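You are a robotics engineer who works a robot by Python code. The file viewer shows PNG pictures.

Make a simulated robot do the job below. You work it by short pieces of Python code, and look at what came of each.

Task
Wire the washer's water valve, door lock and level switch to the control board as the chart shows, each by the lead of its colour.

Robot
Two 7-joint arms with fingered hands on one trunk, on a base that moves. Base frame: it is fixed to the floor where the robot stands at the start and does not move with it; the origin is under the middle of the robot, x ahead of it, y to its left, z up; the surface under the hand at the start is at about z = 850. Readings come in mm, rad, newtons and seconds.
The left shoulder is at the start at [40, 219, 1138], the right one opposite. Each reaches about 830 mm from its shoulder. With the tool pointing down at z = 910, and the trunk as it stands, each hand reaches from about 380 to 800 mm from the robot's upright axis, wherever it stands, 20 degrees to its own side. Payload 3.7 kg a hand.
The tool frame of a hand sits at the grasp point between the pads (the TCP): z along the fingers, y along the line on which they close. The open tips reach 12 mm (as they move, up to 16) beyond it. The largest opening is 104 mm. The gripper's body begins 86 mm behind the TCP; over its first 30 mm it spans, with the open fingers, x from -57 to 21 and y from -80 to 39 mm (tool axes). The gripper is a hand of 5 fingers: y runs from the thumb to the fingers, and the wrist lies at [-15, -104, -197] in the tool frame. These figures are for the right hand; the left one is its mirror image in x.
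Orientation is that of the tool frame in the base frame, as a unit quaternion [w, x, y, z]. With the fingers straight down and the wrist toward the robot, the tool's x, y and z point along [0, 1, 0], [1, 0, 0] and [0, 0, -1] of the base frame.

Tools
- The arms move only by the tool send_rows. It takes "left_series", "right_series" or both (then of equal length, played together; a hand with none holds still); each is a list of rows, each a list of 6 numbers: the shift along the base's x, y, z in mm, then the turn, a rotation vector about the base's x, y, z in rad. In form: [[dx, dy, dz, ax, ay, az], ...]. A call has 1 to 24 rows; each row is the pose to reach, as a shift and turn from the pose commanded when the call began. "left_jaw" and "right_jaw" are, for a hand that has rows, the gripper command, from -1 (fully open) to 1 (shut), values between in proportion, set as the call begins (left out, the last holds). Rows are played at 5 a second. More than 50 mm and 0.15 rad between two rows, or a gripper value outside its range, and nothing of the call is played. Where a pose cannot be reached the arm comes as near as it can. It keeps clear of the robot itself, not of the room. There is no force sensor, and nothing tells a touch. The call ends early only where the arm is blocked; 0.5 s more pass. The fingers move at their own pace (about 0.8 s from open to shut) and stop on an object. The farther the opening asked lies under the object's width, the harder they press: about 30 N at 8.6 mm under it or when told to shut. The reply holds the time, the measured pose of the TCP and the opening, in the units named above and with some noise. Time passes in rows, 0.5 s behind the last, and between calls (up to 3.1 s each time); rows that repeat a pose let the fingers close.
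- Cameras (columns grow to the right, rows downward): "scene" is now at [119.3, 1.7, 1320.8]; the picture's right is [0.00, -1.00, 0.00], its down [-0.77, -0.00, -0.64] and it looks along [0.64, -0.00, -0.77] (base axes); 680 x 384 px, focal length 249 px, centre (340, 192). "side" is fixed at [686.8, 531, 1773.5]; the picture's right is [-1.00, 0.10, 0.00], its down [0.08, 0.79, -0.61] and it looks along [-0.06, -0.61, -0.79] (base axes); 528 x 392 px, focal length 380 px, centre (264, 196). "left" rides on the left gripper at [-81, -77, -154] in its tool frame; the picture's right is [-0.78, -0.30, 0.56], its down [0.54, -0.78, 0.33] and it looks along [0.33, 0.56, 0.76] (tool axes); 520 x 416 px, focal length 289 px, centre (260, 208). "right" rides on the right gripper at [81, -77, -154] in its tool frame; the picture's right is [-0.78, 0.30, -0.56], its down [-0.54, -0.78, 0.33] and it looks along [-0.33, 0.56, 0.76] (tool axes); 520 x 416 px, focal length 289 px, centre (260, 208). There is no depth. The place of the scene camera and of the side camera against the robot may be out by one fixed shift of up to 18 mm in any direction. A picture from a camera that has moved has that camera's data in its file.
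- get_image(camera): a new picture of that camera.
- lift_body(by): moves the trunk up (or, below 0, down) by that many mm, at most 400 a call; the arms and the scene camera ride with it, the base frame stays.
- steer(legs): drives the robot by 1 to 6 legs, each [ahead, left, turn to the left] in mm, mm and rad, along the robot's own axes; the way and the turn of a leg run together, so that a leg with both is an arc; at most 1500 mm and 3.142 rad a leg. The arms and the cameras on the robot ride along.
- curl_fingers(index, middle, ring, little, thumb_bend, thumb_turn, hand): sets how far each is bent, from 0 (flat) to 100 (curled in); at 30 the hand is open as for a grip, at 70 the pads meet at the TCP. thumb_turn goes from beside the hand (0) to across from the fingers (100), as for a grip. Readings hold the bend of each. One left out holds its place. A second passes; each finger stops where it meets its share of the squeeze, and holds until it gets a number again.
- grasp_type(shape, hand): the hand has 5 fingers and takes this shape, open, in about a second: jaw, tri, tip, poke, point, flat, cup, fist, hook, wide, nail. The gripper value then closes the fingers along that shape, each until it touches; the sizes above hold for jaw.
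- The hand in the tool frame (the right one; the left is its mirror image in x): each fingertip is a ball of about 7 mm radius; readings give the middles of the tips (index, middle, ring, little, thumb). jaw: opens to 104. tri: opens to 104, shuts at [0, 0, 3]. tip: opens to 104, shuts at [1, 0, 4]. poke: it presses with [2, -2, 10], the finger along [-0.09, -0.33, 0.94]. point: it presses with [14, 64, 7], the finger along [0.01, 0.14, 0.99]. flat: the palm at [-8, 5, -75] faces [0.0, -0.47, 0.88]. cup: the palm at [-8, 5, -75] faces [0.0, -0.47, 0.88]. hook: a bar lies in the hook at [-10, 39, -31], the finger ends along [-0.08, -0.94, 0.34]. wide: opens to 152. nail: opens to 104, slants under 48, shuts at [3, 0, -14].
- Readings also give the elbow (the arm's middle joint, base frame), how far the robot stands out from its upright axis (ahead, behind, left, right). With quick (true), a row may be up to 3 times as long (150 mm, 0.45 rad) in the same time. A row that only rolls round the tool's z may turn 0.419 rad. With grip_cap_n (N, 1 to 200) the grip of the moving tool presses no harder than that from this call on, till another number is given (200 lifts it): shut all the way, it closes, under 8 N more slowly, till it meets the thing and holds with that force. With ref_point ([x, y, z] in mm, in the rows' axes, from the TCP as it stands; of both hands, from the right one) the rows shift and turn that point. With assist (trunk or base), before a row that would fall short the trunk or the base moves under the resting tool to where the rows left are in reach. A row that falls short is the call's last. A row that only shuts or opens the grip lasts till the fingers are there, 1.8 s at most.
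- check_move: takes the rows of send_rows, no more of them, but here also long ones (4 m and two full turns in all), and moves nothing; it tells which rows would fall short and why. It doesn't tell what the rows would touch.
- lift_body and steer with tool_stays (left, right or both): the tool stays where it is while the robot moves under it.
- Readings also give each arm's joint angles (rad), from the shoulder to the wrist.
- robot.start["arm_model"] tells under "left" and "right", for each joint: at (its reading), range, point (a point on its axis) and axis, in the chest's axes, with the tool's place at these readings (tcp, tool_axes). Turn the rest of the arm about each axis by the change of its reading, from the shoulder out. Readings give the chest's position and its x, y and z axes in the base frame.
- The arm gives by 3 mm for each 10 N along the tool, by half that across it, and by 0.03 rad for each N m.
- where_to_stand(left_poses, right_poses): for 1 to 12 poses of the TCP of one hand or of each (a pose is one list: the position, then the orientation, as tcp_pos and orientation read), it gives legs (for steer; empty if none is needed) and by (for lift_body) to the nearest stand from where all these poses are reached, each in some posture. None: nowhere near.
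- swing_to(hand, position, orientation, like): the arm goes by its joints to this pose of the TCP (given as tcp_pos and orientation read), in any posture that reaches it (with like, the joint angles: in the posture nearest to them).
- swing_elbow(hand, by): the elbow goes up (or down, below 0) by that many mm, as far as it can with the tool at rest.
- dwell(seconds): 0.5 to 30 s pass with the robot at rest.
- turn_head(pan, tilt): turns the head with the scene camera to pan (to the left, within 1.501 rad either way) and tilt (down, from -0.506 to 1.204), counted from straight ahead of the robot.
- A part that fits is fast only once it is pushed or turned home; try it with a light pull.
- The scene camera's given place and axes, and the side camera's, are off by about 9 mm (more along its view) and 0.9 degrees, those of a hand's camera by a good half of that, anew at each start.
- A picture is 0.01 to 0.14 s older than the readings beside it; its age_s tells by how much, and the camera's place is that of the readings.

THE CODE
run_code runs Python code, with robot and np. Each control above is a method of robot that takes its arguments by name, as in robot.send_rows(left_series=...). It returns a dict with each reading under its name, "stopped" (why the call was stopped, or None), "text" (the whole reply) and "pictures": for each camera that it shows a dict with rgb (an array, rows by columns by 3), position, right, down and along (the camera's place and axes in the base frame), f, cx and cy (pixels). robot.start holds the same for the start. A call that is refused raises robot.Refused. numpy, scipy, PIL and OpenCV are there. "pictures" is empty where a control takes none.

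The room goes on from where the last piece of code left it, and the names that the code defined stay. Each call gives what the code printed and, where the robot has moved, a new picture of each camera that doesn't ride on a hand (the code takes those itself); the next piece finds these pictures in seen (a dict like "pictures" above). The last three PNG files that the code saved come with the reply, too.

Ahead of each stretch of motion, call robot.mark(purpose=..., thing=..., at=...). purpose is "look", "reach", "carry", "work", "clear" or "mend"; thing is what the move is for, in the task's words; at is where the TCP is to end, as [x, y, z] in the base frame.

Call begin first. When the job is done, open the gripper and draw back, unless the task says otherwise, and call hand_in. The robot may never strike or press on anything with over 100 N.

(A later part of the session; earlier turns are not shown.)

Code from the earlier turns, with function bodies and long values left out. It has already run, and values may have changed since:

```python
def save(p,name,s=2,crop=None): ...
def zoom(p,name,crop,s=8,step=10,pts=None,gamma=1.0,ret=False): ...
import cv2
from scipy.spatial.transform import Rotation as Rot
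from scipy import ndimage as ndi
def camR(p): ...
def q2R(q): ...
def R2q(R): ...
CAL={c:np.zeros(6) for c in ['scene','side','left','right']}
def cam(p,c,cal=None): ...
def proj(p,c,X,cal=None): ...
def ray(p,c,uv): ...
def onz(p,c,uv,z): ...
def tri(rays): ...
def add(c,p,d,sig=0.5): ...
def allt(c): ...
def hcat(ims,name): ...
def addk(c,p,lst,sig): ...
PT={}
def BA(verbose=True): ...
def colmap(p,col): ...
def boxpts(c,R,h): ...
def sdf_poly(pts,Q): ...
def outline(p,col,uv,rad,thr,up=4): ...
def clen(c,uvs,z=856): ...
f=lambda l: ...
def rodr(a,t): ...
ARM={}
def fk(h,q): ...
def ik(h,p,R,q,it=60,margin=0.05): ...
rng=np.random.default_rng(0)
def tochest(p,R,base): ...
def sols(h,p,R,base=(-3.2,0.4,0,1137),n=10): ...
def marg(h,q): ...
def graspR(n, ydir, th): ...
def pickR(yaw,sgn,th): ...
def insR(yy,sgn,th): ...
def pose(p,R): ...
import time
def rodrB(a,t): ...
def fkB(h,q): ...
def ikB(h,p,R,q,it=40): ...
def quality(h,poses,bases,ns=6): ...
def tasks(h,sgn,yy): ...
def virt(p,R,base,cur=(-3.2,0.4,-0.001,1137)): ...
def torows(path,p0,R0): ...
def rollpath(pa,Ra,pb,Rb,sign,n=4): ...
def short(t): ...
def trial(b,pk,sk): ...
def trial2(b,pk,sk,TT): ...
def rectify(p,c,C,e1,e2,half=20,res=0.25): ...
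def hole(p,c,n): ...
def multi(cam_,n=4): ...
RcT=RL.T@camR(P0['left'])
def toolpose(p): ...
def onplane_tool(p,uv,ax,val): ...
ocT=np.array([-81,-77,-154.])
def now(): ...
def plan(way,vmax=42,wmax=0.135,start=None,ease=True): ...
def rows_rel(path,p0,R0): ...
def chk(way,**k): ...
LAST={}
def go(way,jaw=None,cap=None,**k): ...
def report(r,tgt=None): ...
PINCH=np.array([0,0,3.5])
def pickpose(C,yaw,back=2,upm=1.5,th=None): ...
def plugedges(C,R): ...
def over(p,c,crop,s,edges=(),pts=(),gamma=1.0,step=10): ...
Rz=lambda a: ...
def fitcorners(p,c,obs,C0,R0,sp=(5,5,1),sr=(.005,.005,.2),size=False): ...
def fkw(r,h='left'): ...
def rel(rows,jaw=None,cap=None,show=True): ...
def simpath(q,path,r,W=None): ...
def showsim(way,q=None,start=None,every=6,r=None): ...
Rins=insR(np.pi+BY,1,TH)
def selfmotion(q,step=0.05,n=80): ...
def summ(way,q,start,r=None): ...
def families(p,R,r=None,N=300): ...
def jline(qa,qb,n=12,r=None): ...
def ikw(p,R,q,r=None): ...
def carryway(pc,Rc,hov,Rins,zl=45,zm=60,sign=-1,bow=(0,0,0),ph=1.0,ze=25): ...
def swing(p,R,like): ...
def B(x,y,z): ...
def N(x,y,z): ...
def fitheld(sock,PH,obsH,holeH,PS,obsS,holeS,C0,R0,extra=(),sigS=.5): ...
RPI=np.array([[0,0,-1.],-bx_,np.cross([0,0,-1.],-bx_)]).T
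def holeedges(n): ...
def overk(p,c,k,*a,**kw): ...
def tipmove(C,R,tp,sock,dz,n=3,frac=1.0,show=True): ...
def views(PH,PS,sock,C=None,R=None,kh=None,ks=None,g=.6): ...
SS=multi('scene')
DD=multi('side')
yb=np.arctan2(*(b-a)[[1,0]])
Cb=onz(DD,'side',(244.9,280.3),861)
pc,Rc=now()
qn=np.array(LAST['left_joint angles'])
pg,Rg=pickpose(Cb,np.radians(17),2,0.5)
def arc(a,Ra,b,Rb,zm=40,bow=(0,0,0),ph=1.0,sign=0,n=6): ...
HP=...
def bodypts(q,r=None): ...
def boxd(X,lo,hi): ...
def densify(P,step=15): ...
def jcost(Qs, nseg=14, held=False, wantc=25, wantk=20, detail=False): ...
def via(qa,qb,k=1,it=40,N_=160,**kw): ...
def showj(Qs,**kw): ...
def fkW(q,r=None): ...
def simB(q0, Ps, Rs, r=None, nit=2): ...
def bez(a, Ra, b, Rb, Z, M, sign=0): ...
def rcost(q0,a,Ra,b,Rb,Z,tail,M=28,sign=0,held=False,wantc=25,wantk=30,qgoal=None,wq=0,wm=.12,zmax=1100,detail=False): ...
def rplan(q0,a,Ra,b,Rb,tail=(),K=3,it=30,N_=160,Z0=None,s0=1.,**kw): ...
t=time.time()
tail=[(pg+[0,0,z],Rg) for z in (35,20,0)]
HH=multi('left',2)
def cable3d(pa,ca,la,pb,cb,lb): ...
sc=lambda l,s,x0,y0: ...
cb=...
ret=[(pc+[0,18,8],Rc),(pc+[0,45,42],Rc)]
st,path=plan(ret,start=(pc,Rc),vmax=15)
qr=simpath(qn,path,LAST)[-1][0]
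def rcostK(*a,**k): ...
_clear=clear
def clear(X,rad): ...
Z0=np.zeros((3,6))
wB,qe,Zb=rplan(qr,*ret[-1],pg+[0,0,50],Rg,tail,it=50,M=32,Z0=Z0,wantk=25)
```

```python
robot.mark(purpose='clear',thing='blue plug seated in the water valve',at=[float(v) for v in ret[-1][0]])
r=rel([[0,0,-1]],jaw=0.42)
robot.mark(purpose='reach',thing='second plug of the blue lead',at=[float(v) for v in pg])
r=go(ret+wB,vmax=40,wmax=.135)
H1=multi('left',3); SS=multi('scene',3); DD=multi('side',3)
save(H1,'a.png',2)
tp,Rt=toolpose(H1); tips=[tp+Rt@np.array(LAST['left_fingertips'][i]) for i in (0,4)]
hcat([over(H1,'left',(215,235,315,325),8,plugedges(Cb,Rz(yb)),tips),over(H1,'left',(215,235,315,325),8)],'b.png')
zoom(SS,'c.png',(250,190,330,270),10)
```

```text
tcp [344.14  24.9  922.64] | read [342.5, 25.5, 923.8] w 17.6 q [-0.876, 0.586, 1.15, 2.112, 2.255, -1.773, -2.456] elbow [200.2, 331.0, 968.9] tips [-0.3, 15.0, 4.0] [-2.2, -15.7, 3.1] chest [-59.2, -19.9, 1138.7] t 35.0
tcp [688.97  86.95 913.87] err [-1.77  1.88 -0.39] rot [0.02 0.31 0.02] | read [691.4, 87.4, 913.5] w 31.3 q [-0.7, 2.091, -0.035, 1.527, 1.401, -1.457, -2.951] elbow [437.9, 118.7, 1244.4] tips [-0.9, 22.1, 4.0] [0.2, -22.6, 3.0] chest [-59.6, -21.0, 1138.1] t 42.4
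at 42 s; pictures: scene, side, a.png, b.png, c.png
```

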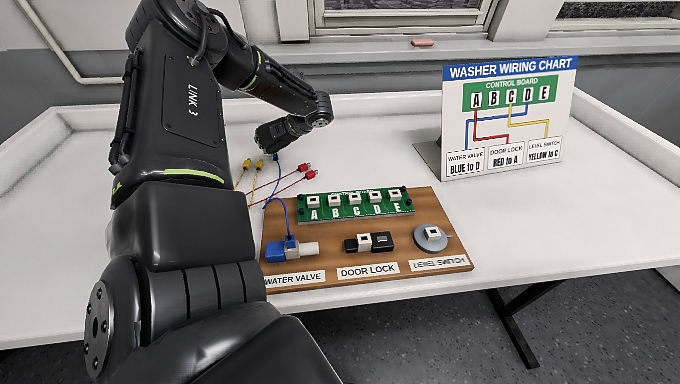

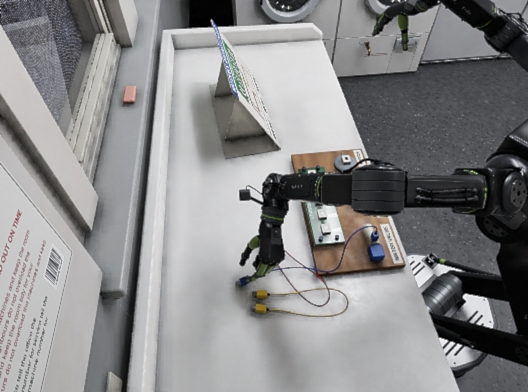

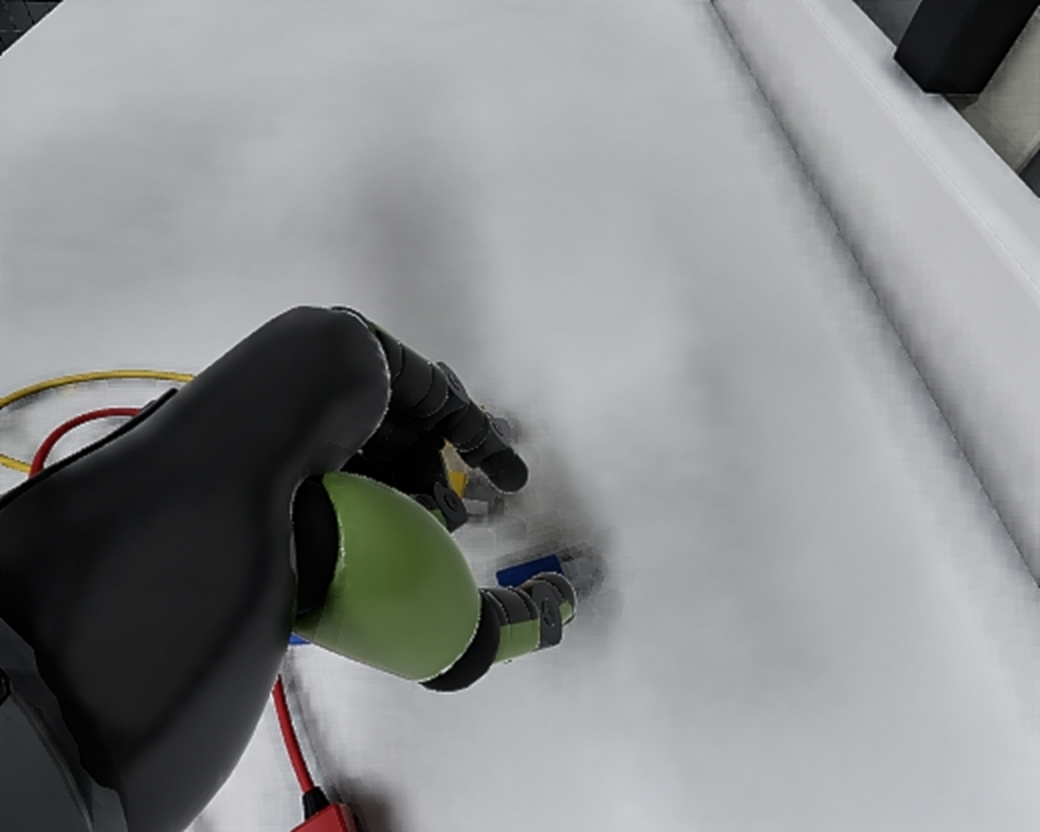

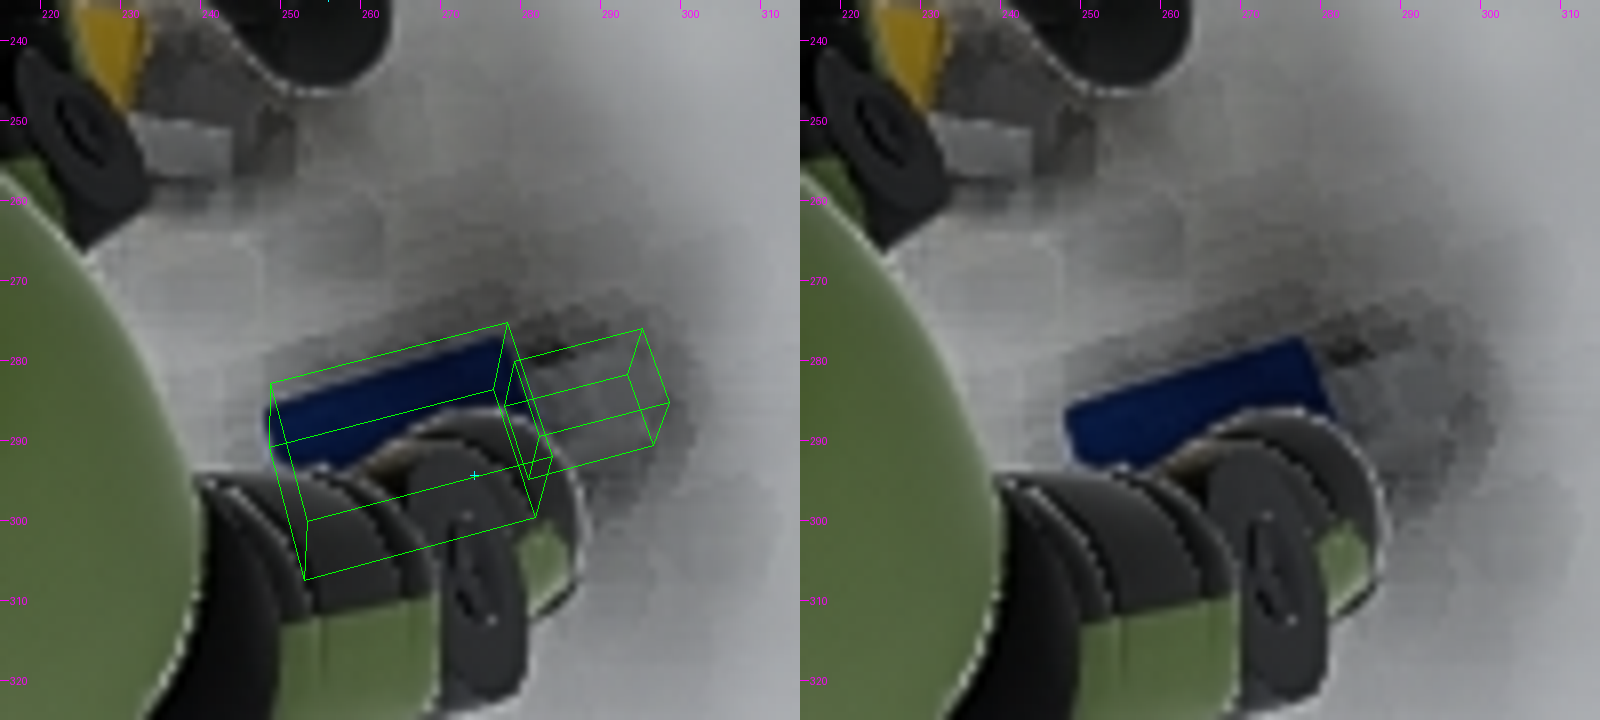

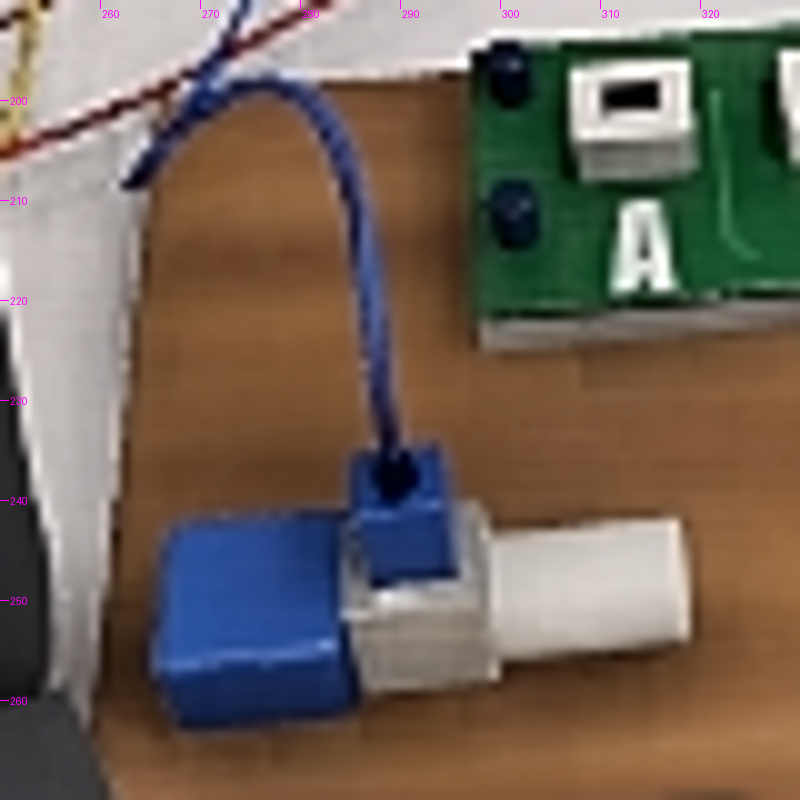

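```python
C,R,h,e=fitcorners(H1,'left',[((-1,1,1),(248.3,286.3)),((1,1,1),(277.6,277))],Cb,Rz(yb),sp=(5,5,.3))
yb2=np.arctan2(R[1,0],R[0,0]); print(C,np.degrees(yb2),e)
pg,Rg=pickpose(C,yb2,2,0.3)
tp,Rt=toolpose(H1)
print(summ([(pg+[0,0,20],Rg),(pg,Rg)],np.array(LAST['left_joint angles']),(tp,Rt)))
r=go([(pg+[0,0,20],Rg),(pg,Rg)],jaw=0.56,vmax=16)
H2=multi('left',3)
tp,Rt=toolpose(H2); tips=[tp+Rt@np.array(LAST['left_fingertips'][i]) for i in (0,4)]
zoom(H2,'a.png',(225,215,320,305),12,5,[proj(H2,'left',t) for t in tips],gamma=.6)
```

```text
[694.57  84.3  861.  ] 19.00906315337329 [-0.   -0.01  0.    0.  ]
('ok', 'minm 0.07 endm 0.12 dq 0.09', 'minelb 1214', 'q', array([-0.98,  2.11,  0.1 ,  1.42,  1.44, -1.38, -2.88]), 'elb', array([ 451.,   91., 1214.]))
tcp [690.45  82.97 866.3 ] err [-0.19  0.03  2.25] rot [0.16 0.06 0.06] | read [690.9, 81.8, 866.4] w 21.5 q [-0.953, 2.112, 0.086, 1.433, 1.436, -1.386, -2.878] elbow [452.7, 92.8, 1216.6] tips [0.3, 19.0, 3.7] [0.1, -20.7, 3.5] chest [-57.8, -21.7, 1138.3] t 43.7
at 44 s; pictures: scene, side, a.png
```

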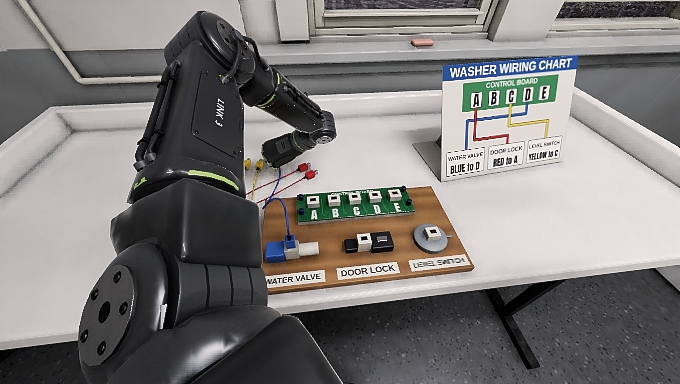

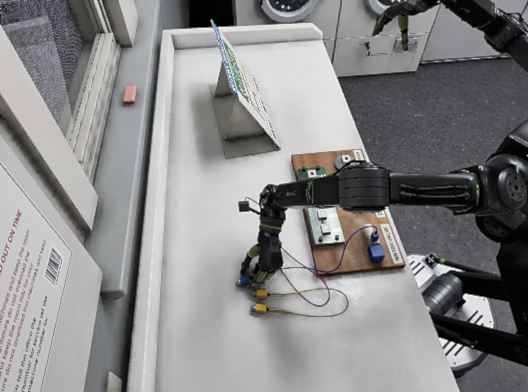

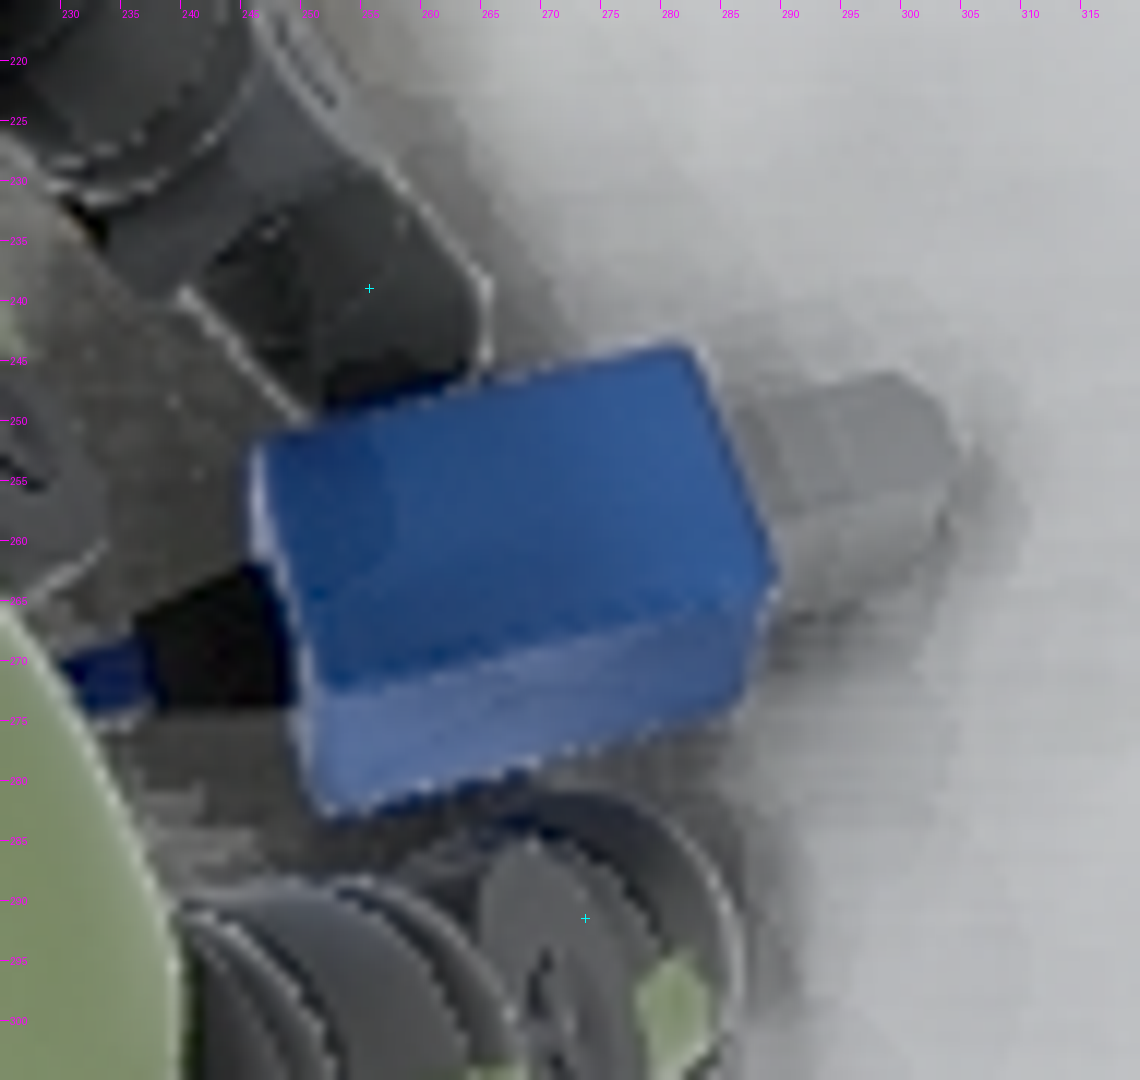

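```python
r=rel([[0,0,-1.5]]*4,jaw=1,cap=10)
H3=multi('left',3); zoom(H3,'a.png',(225,215,320,305),9,5,gamma=.6)
pc,Rc=now(); qn=np.array(LAST['left_joint angles'])
lift=[(pc+[0,0,z],Rc) for z in (8,20,35)]
ql=simpath(qn,lift,LAST)[-1][0]
hovD=PT['D']+[0,0,27+20]-Rins@PINCH
tailD=[(hovD-[0,0,z],Rins) for z in (12,24,38)]
CAB=[np.vstack([densify([(341,20,905),(341,20,935)],8),cb[:45:2]])]
wD,qe,Zd=rplan(ql,*lift[-1],hovD,Rins,tailD,it=40,M=30,held=True,wantc=30,wm=.2)
print(chk(lift+wD+tailD))
```

```text
tcp [690.25  83.04 863.94] | read [692.1, 82.2, 862.5] w 10.6 q [-0.96, 2.112, 0.087, 1.433, 1.436, -1.382, -2.876] elbow [452.3, 93.6, 1215.7] tips [-0.1, 12.3, 3.8] [-1.0, -14.1, 2.7] chest [-57.9, -21.6, 1138.3] t 45.0
{'cost': 598.59, 'L': 356.66, 'rot': 112.98, 'clear': 12.47, 'arm': 76.45, 'cable': 94.54, 'm': 0.09, 'mend': 0.5, 'err': 0.0}
   [659.  52. 914.] [-0.68  2.06  0.08  1.52  1.58 -1.51 -2.88] clr 47 cab 149 elb [ 439.  127. 1243.]
   [623.  14. 928.] [-0.52  1.98  0.13  1.57  1.73 -1.56 -2.8 ] clr 57 cab 122 elb [ 432.  158. 1240.]
   [595. -16. 937.] [-0.39  1.88  0.15  1.6   1.84 -1.57 -2.73] clr 53 cab 113 elb [ 428.  183. 1224.]
   [573. -40. 948.] [-0.28  1.79  0.17  1.6   1.94 -1.59 -2.68] clr 54 cab 117 elb [ 425.  203. 1202.]
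   [553. -64. 962.] [-0.18  1.68  0.19  1.6   2.04 -1.62 -2.61] clr 50 cab 114 elb [ 423.  217. 1174.]
   [527. -95. 972.] [-0.11  1.55  0.23  1.61  2.14 -1.6  -2.51] clr 48 cab 111 elb [ 421.  224. 1135.]
   [ 494. -138.  965.] [-0.09  1.43  0.21  1.66  2.25 -1.47 -2.45] clr 26 cab 115 elb [ 417.  225. 1096.]
   [ 465. -175.  952.] [-0.04  1.31  0.13  1.69  2.33 -1.34 -2.44] clr 12 cab 95 elb [ 411.  221. 1058.]
   end [-0.05  1.25  0.07  1.66  2.28 -1.32 -2.5 ]
(18, 'every row is in reach | ')
at 45 s; pictures: scene, side, a.png
```

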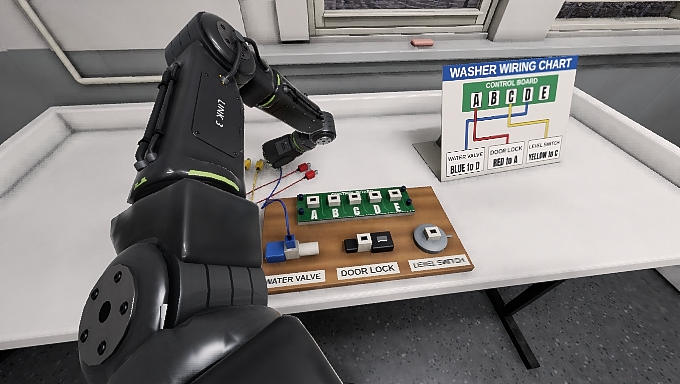

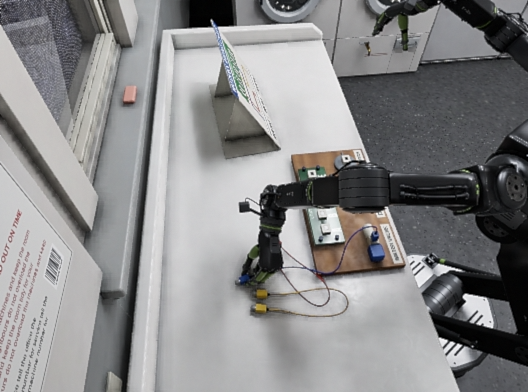

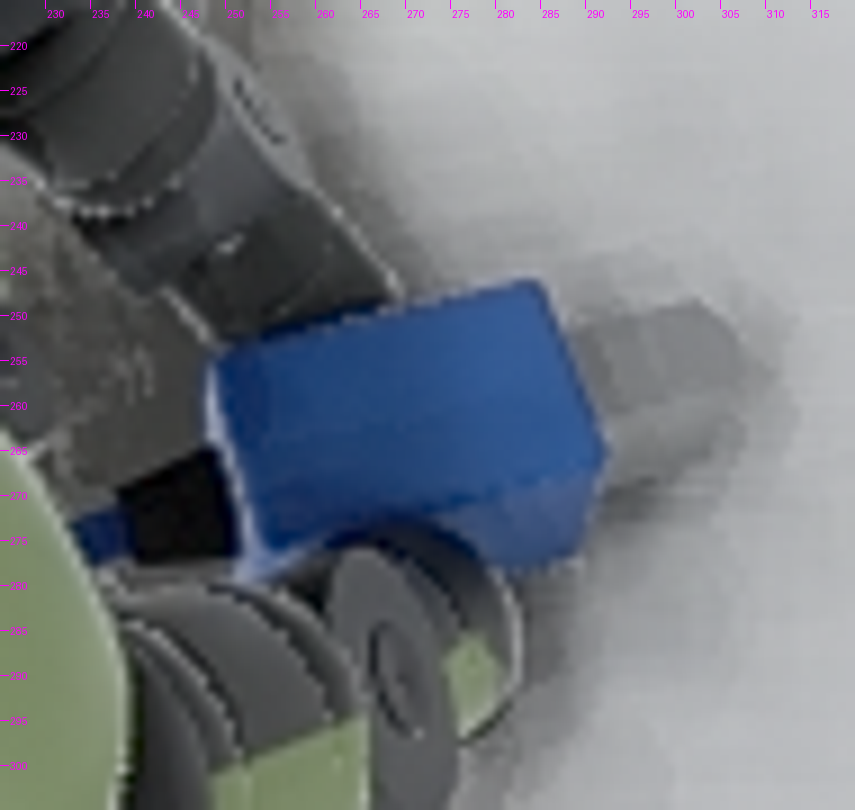

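```python
robot.mark(purpose='carry',thing='blue lead plug to socket D',at=[float(v) for v in hovD])
r=go([lift[-1]]+wD,vmax=32,wmax=.12)
H4=multi('left',3); S4=multi('scene',3)
def views(PH,PS,sock,C=None,R=None,kh=None,ks=None,g=.6,ch=(238,222,334,294),sh=16,name='abc'):
    u=proj(PS,'scene',PT[sock]); cs=(int(u[0])-18,int(u[1])-28,int(u[0])+18,int(u[1])+14)
    print(ch,cs)
    if 'a' in name: zoom(PH,'a.png',ch,sh,5,gamma=g)
    if 'b' in name: zoom(PS,'b.png',cs,24,2,gamma=.7)
    if C is not None:
        E=plugedges(C,R)+holeedges(sock)
        hcat([overk(PH,'left',CAL['left'] if kh is None else kh,ch,int(1000/(ch[2]-ch[0])),E,gamma=g),overk(PS,'scene',CAL['scene'] if ks is None else ks,cs,17,E,gamma=.7)],'c.png')
views(H4,S4,'D',ch=(238,220,358,300),sh=13)
save(H4,'c.png',2)
```

```text
tcp [ 466.19 -176.07  950.8 ] err [ 1.11 -1.15 -1.64] rot [0.05 0.1  0.03] | read [466.2, -175.6, 950.6] w 10.7 q [-0.04, 1.328, 0.115, 1.696, 2.342, -1.323, -2.438] elbow [411.4, 220.5, 1059.9] tips [-0.1, 12.3, 3.8] [-1.0, -14.1, 2.7] chest [-58.9, -20.8, 1135.5] t 49.9
(238, 220, 358, 300) (357, 165, 393, 207)
at 50 s; pictures: scene, side, a.png, b.png, c.png
```

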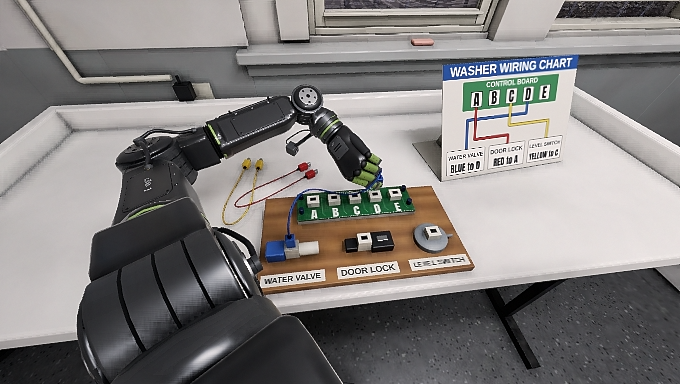

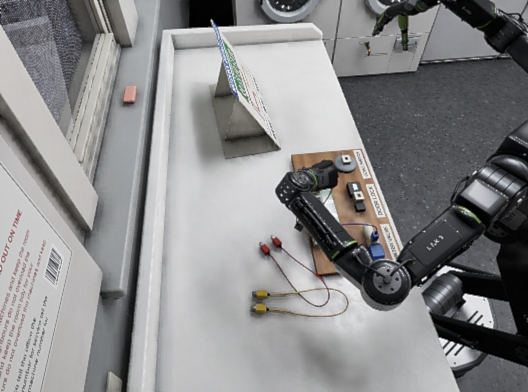

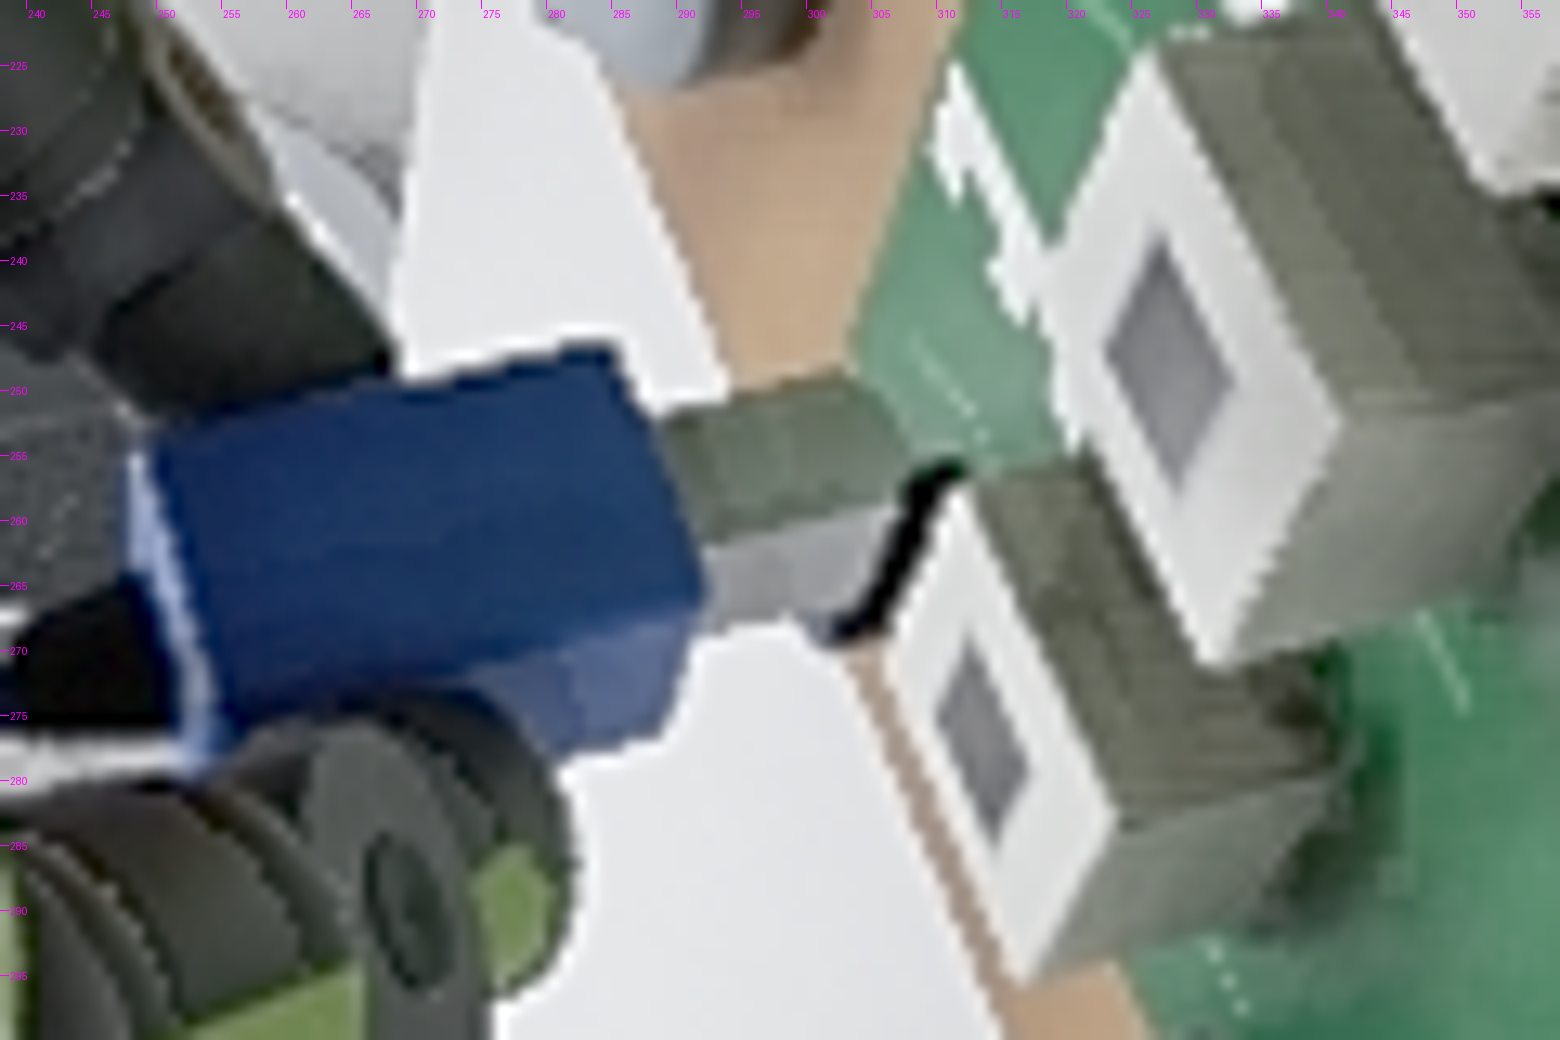

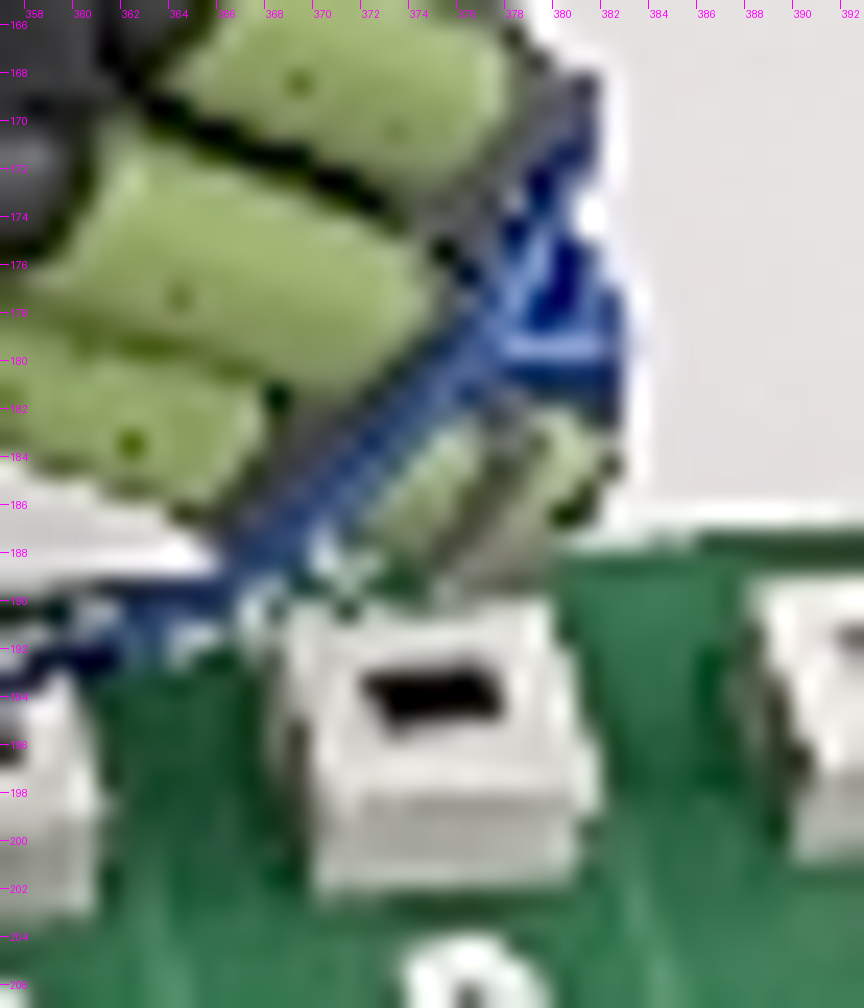

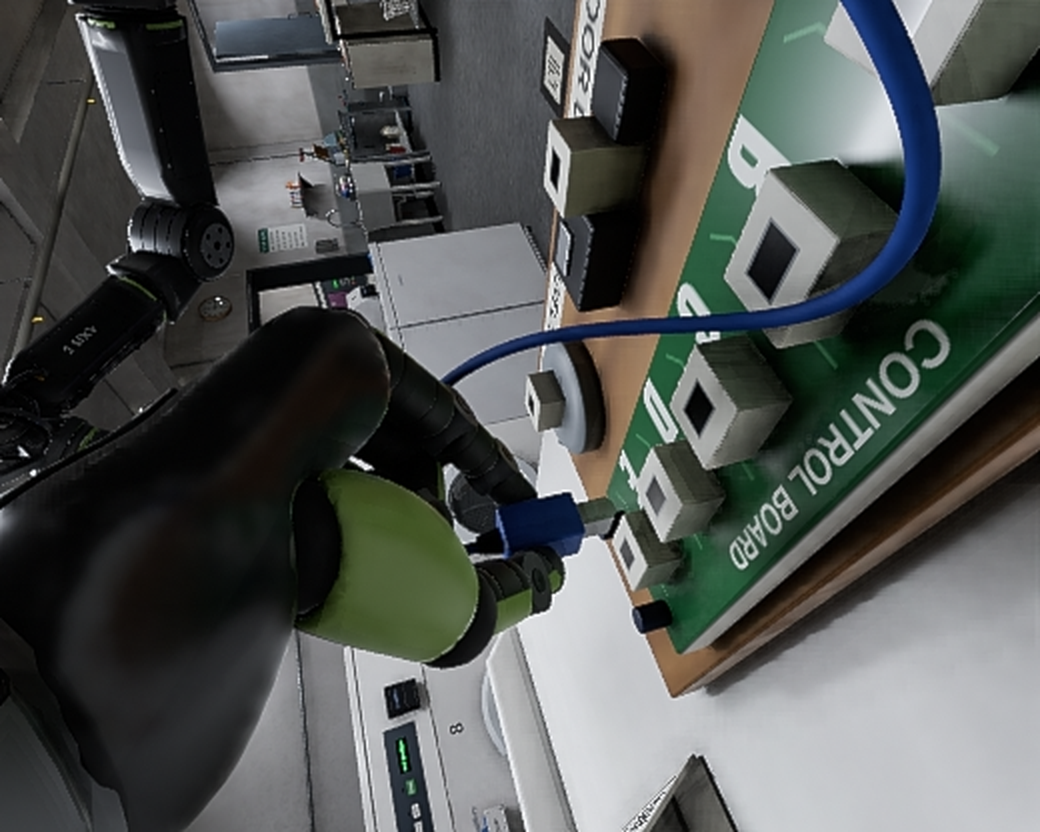

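```python
def darkc(p,uv,rad):
    g=np.asarray(p['rgb']).mean(2); x0,y0=int(uv[0]-rad),int(uv[1]-rad); a=cv2.resize(g[y0:y0+2*rad,x0:x0+2*rad],None,fx=4,fy=4,interpolation=cv2.INTER_CUBIC)
    i,j=int((uv[1]-y0)*4),int((uv[0]-x0)*4); thr=(a[i-2:i+3,j-2:j+3].mean()+np.percentile(a,90))/2
    l,n=ndi.label(a<thr); yy,xx=np.nonzero(l==l[i,j]); return np.array([(xx.mean()+.5)/4+x0,(yy.mean()+.5)/4+y0]),len(xx)/16
ex=[]
for n,uv,rad in [('D',(327.9,248.2),14),('E',(313.6,277.1),12),('C',(349,205),18),('B',(386,129.5),24)]:
    c_,ar=darkc(H4,uv,rad); print(n,c_,ar,proj(H4,'left',PT[n])); ex.append((n,c_))
tp,Rt=toolpose(H4); C0=tp+Rt@np.array([-.7,-1,3])+[0,0,-2.4]
obsH=[(B(-1,1,1),(249.2,254.2),.5),(B(1,1,1),(285.5,246.0),.4),(B(1,-1,1),(292.8,266.5),.5),(B(-1,-1,1),(254.3,276.5),.6),(B(1,-1,-1),(289.4,276.8),.4),(N(24,1,1),(303,248.3),.8),(N(24,-1,-1),(304,267.3),.8),(N(24,-1,1),(306.8,258.8),1)]
obsS=[(B(-1,1,-1),(382.9,179.3),.5),(np.array([-16,0,0]),(380.1,176.2),.8),(np.array([25.5,3.5,0]),(377.4,189.6),.8)]
C4,R4,kh,ks=fitheld('D',H4,obsH,ex[0][1],S4,obsS,(375.0,194.0),C0,RPI,extra=ex[1:])
views(H4,S4,'D',C4,R4,kh,ks,ch=(238,220,358,300),name='c')
def inTool(C,R,H,kh):
    o,Rc=cam(H,'left',kh); Rt=Rc@Rot.from_rotvec(-CAL['left'][3:]).as_matrix()@RcT.T; tp=o-Rt@RcT@CAL['left'][:3]-Rt@ocT
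    return Rt.T@(C-tp),Rt.T@R
print(inTool(C4,R4,H4,kh))
```

```text
D [327.87 247.97] 108.5 [325.41 244.23]
E [313.56 277.16] 62.375 [312.01 273.47]
C [349.43 204.34] 218.4375 [345.48 200.46]
B [385.74 131.22] 534.4375 [378.81 127.76]
tip-socket [ 1.94 -1.22 16.52] sd [0.45 0.9  0.33] rot to fix [-1.08  1.95  1.52] sd [1.01 0.78 1.31] camoff [-1.06 -2.22  3.35  0.2  -0.37 -0.07]
res [-0.12  1.21  0.14  1.23 -0.74 -0.71  0.51 -2.03 -0.45 -0.61  0.3   0.46  0.6  -0.6   0.6   0.63  0.67  0.32  0.74 -0.18 -0.4  -0.03 -1.67 -0.57
  0.44 -0.42 -1.5  -0.39 -1.07 -0.08  0.44  0.12]
(238, 220, 358, 300) (357, 165, 393, 207)
(array([-2.67, -3.84,  4.46]), array([[-0.8 , -0.05, -0.6 ],
       [-0.04,  1.  , -0.03],
       [ 0.6 ,  0.  , -0.8 ]]))
at 50 s; pictures: c.png
```

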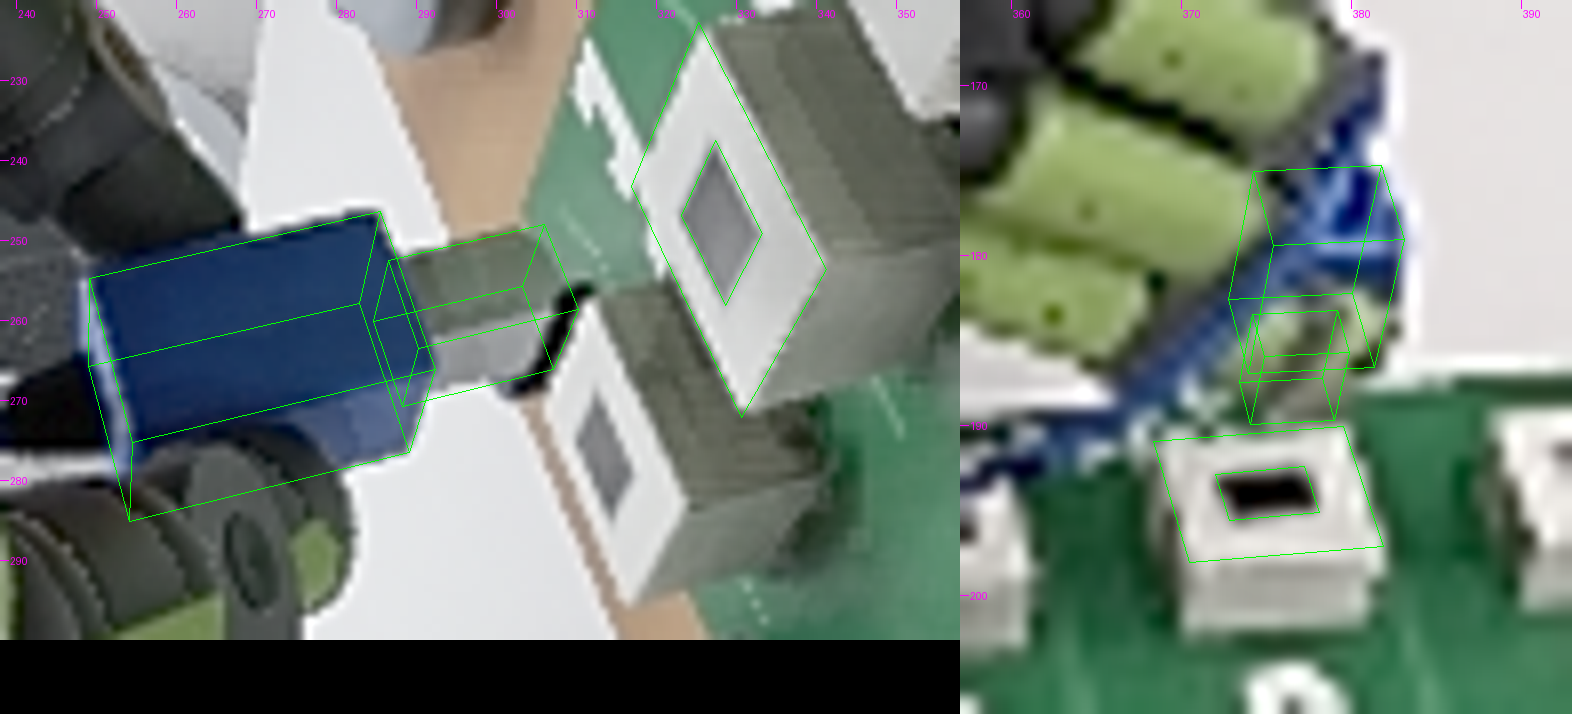

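```python
def tcpk(H,kh): return toolpose(H)[0]+camR(H)@(kh-CAL['left'])[:3]
C5,R5=tipmove(C4,R4,tcpk(H4,kh),'D',2.0,n=3)
H5=multi('left',3); S5=multi('scene',4)
views(H5,S5,'D',C5,R5,kh,ks)
```

```text
tcp [ 464.02 -175.01  936.03] | read [465.1, -174.3, 936.2] w 10.7 q [-0.113, 1.283, 0.169, 1.696, 2.334, -1.304, -2.449] elbow [403.0, 225.7, 1051.2] tips [-0.1, 12.3, 3.8] [-1.0, -14.1, 2.7] chest [-58.9, -20.8, 1135.5] t 50.9
(238, 222, 334, 294) (357, 165, 393, 207)
at 51 s; pictures: scene, side, a.png, b.png, c.png
```

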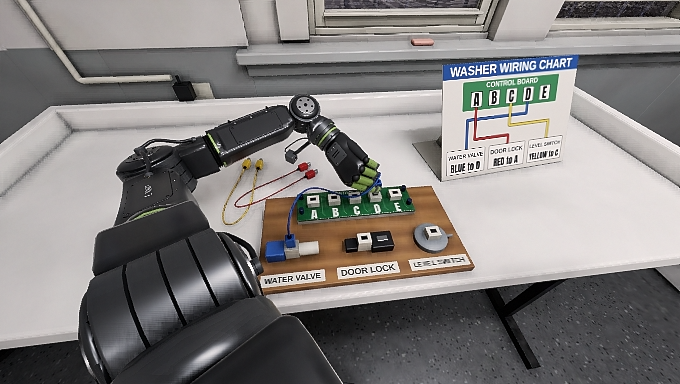

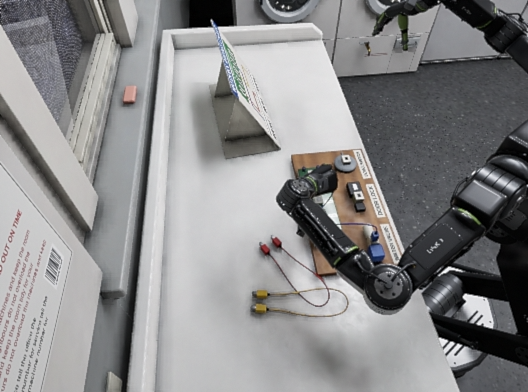

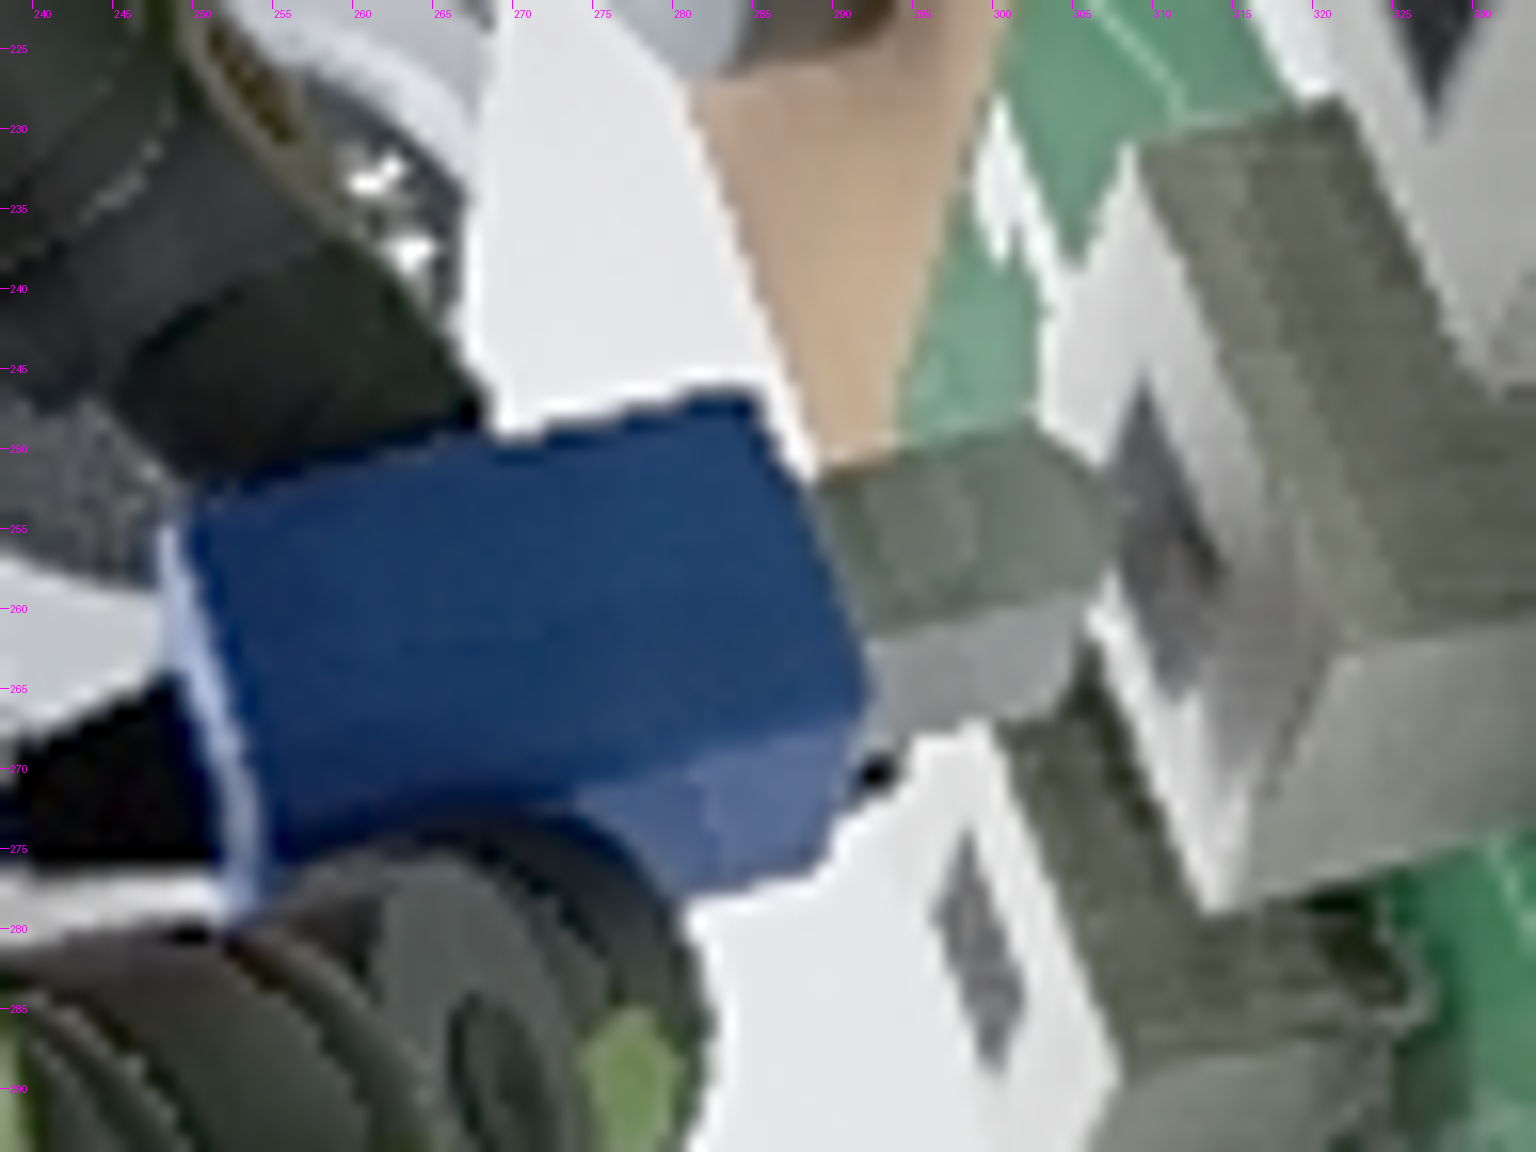

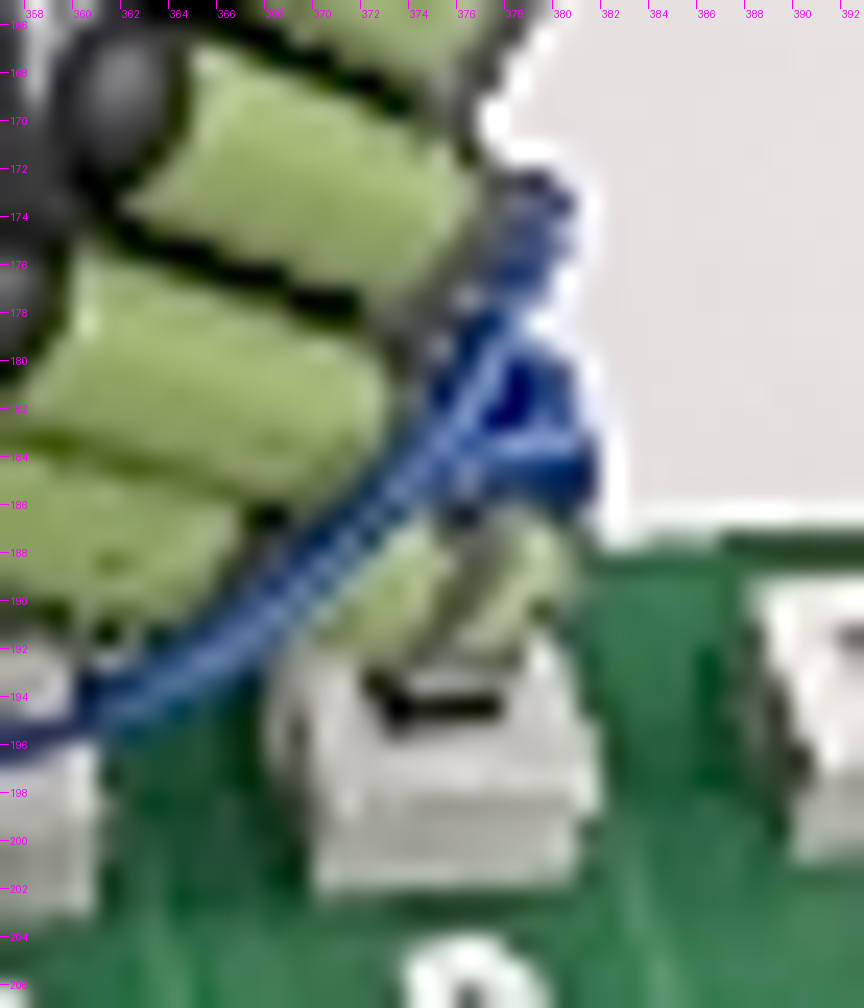

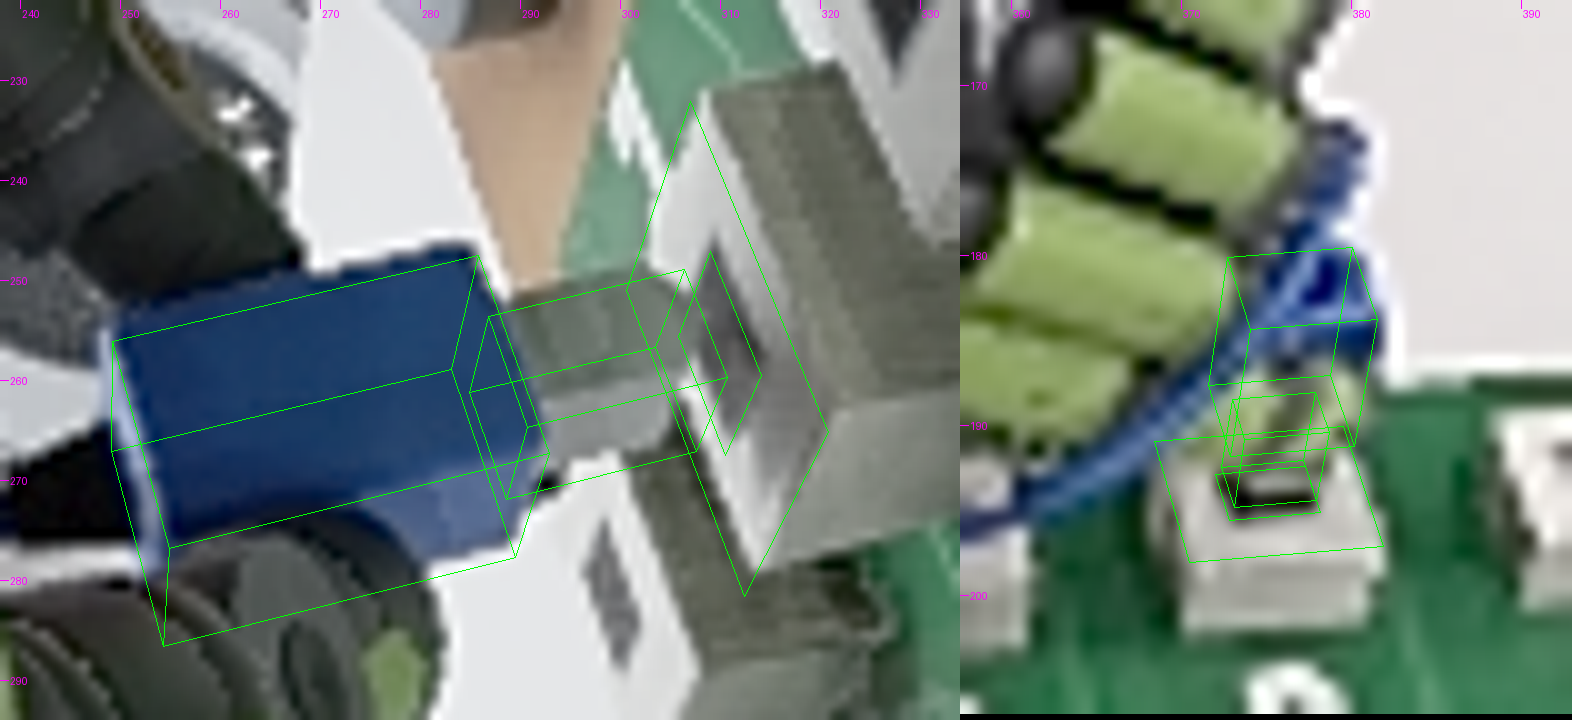

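```python
robot.mark(purpose='work',thing='blue lead plug into socket D',at=[464,-175,918])
r=rel([[.1,.6,-1.5],[.1,.6,-4],[.1,.6,-7],[.1,.6,-10.5]])
H6=multi('left',2); S6=multi('scene',2)
ch=(240,228,320,292)
ims=[over(H6,'left',ch,8,gamma=.5)]; hcat(ims+[over(S6,'scene',(357,170,393,207),14)],'a.png')
```

```text
tcp [ 465.95 -173.81  927.78] | read [465.0, -173.8, 929.0] w 10.7 q [-0.106, 1.269, 0.154, 1.684, 2.323, -1.307, -2.466] elbow [400.9, 225.8, 1041.0] tips [-0.1, 12.3, 3.8] [1.1, -13.9, 2.6] chest [-58.7, -20.2, 1136.0] t 52.0
at 52 s; pictures: scene, side, a.png
```

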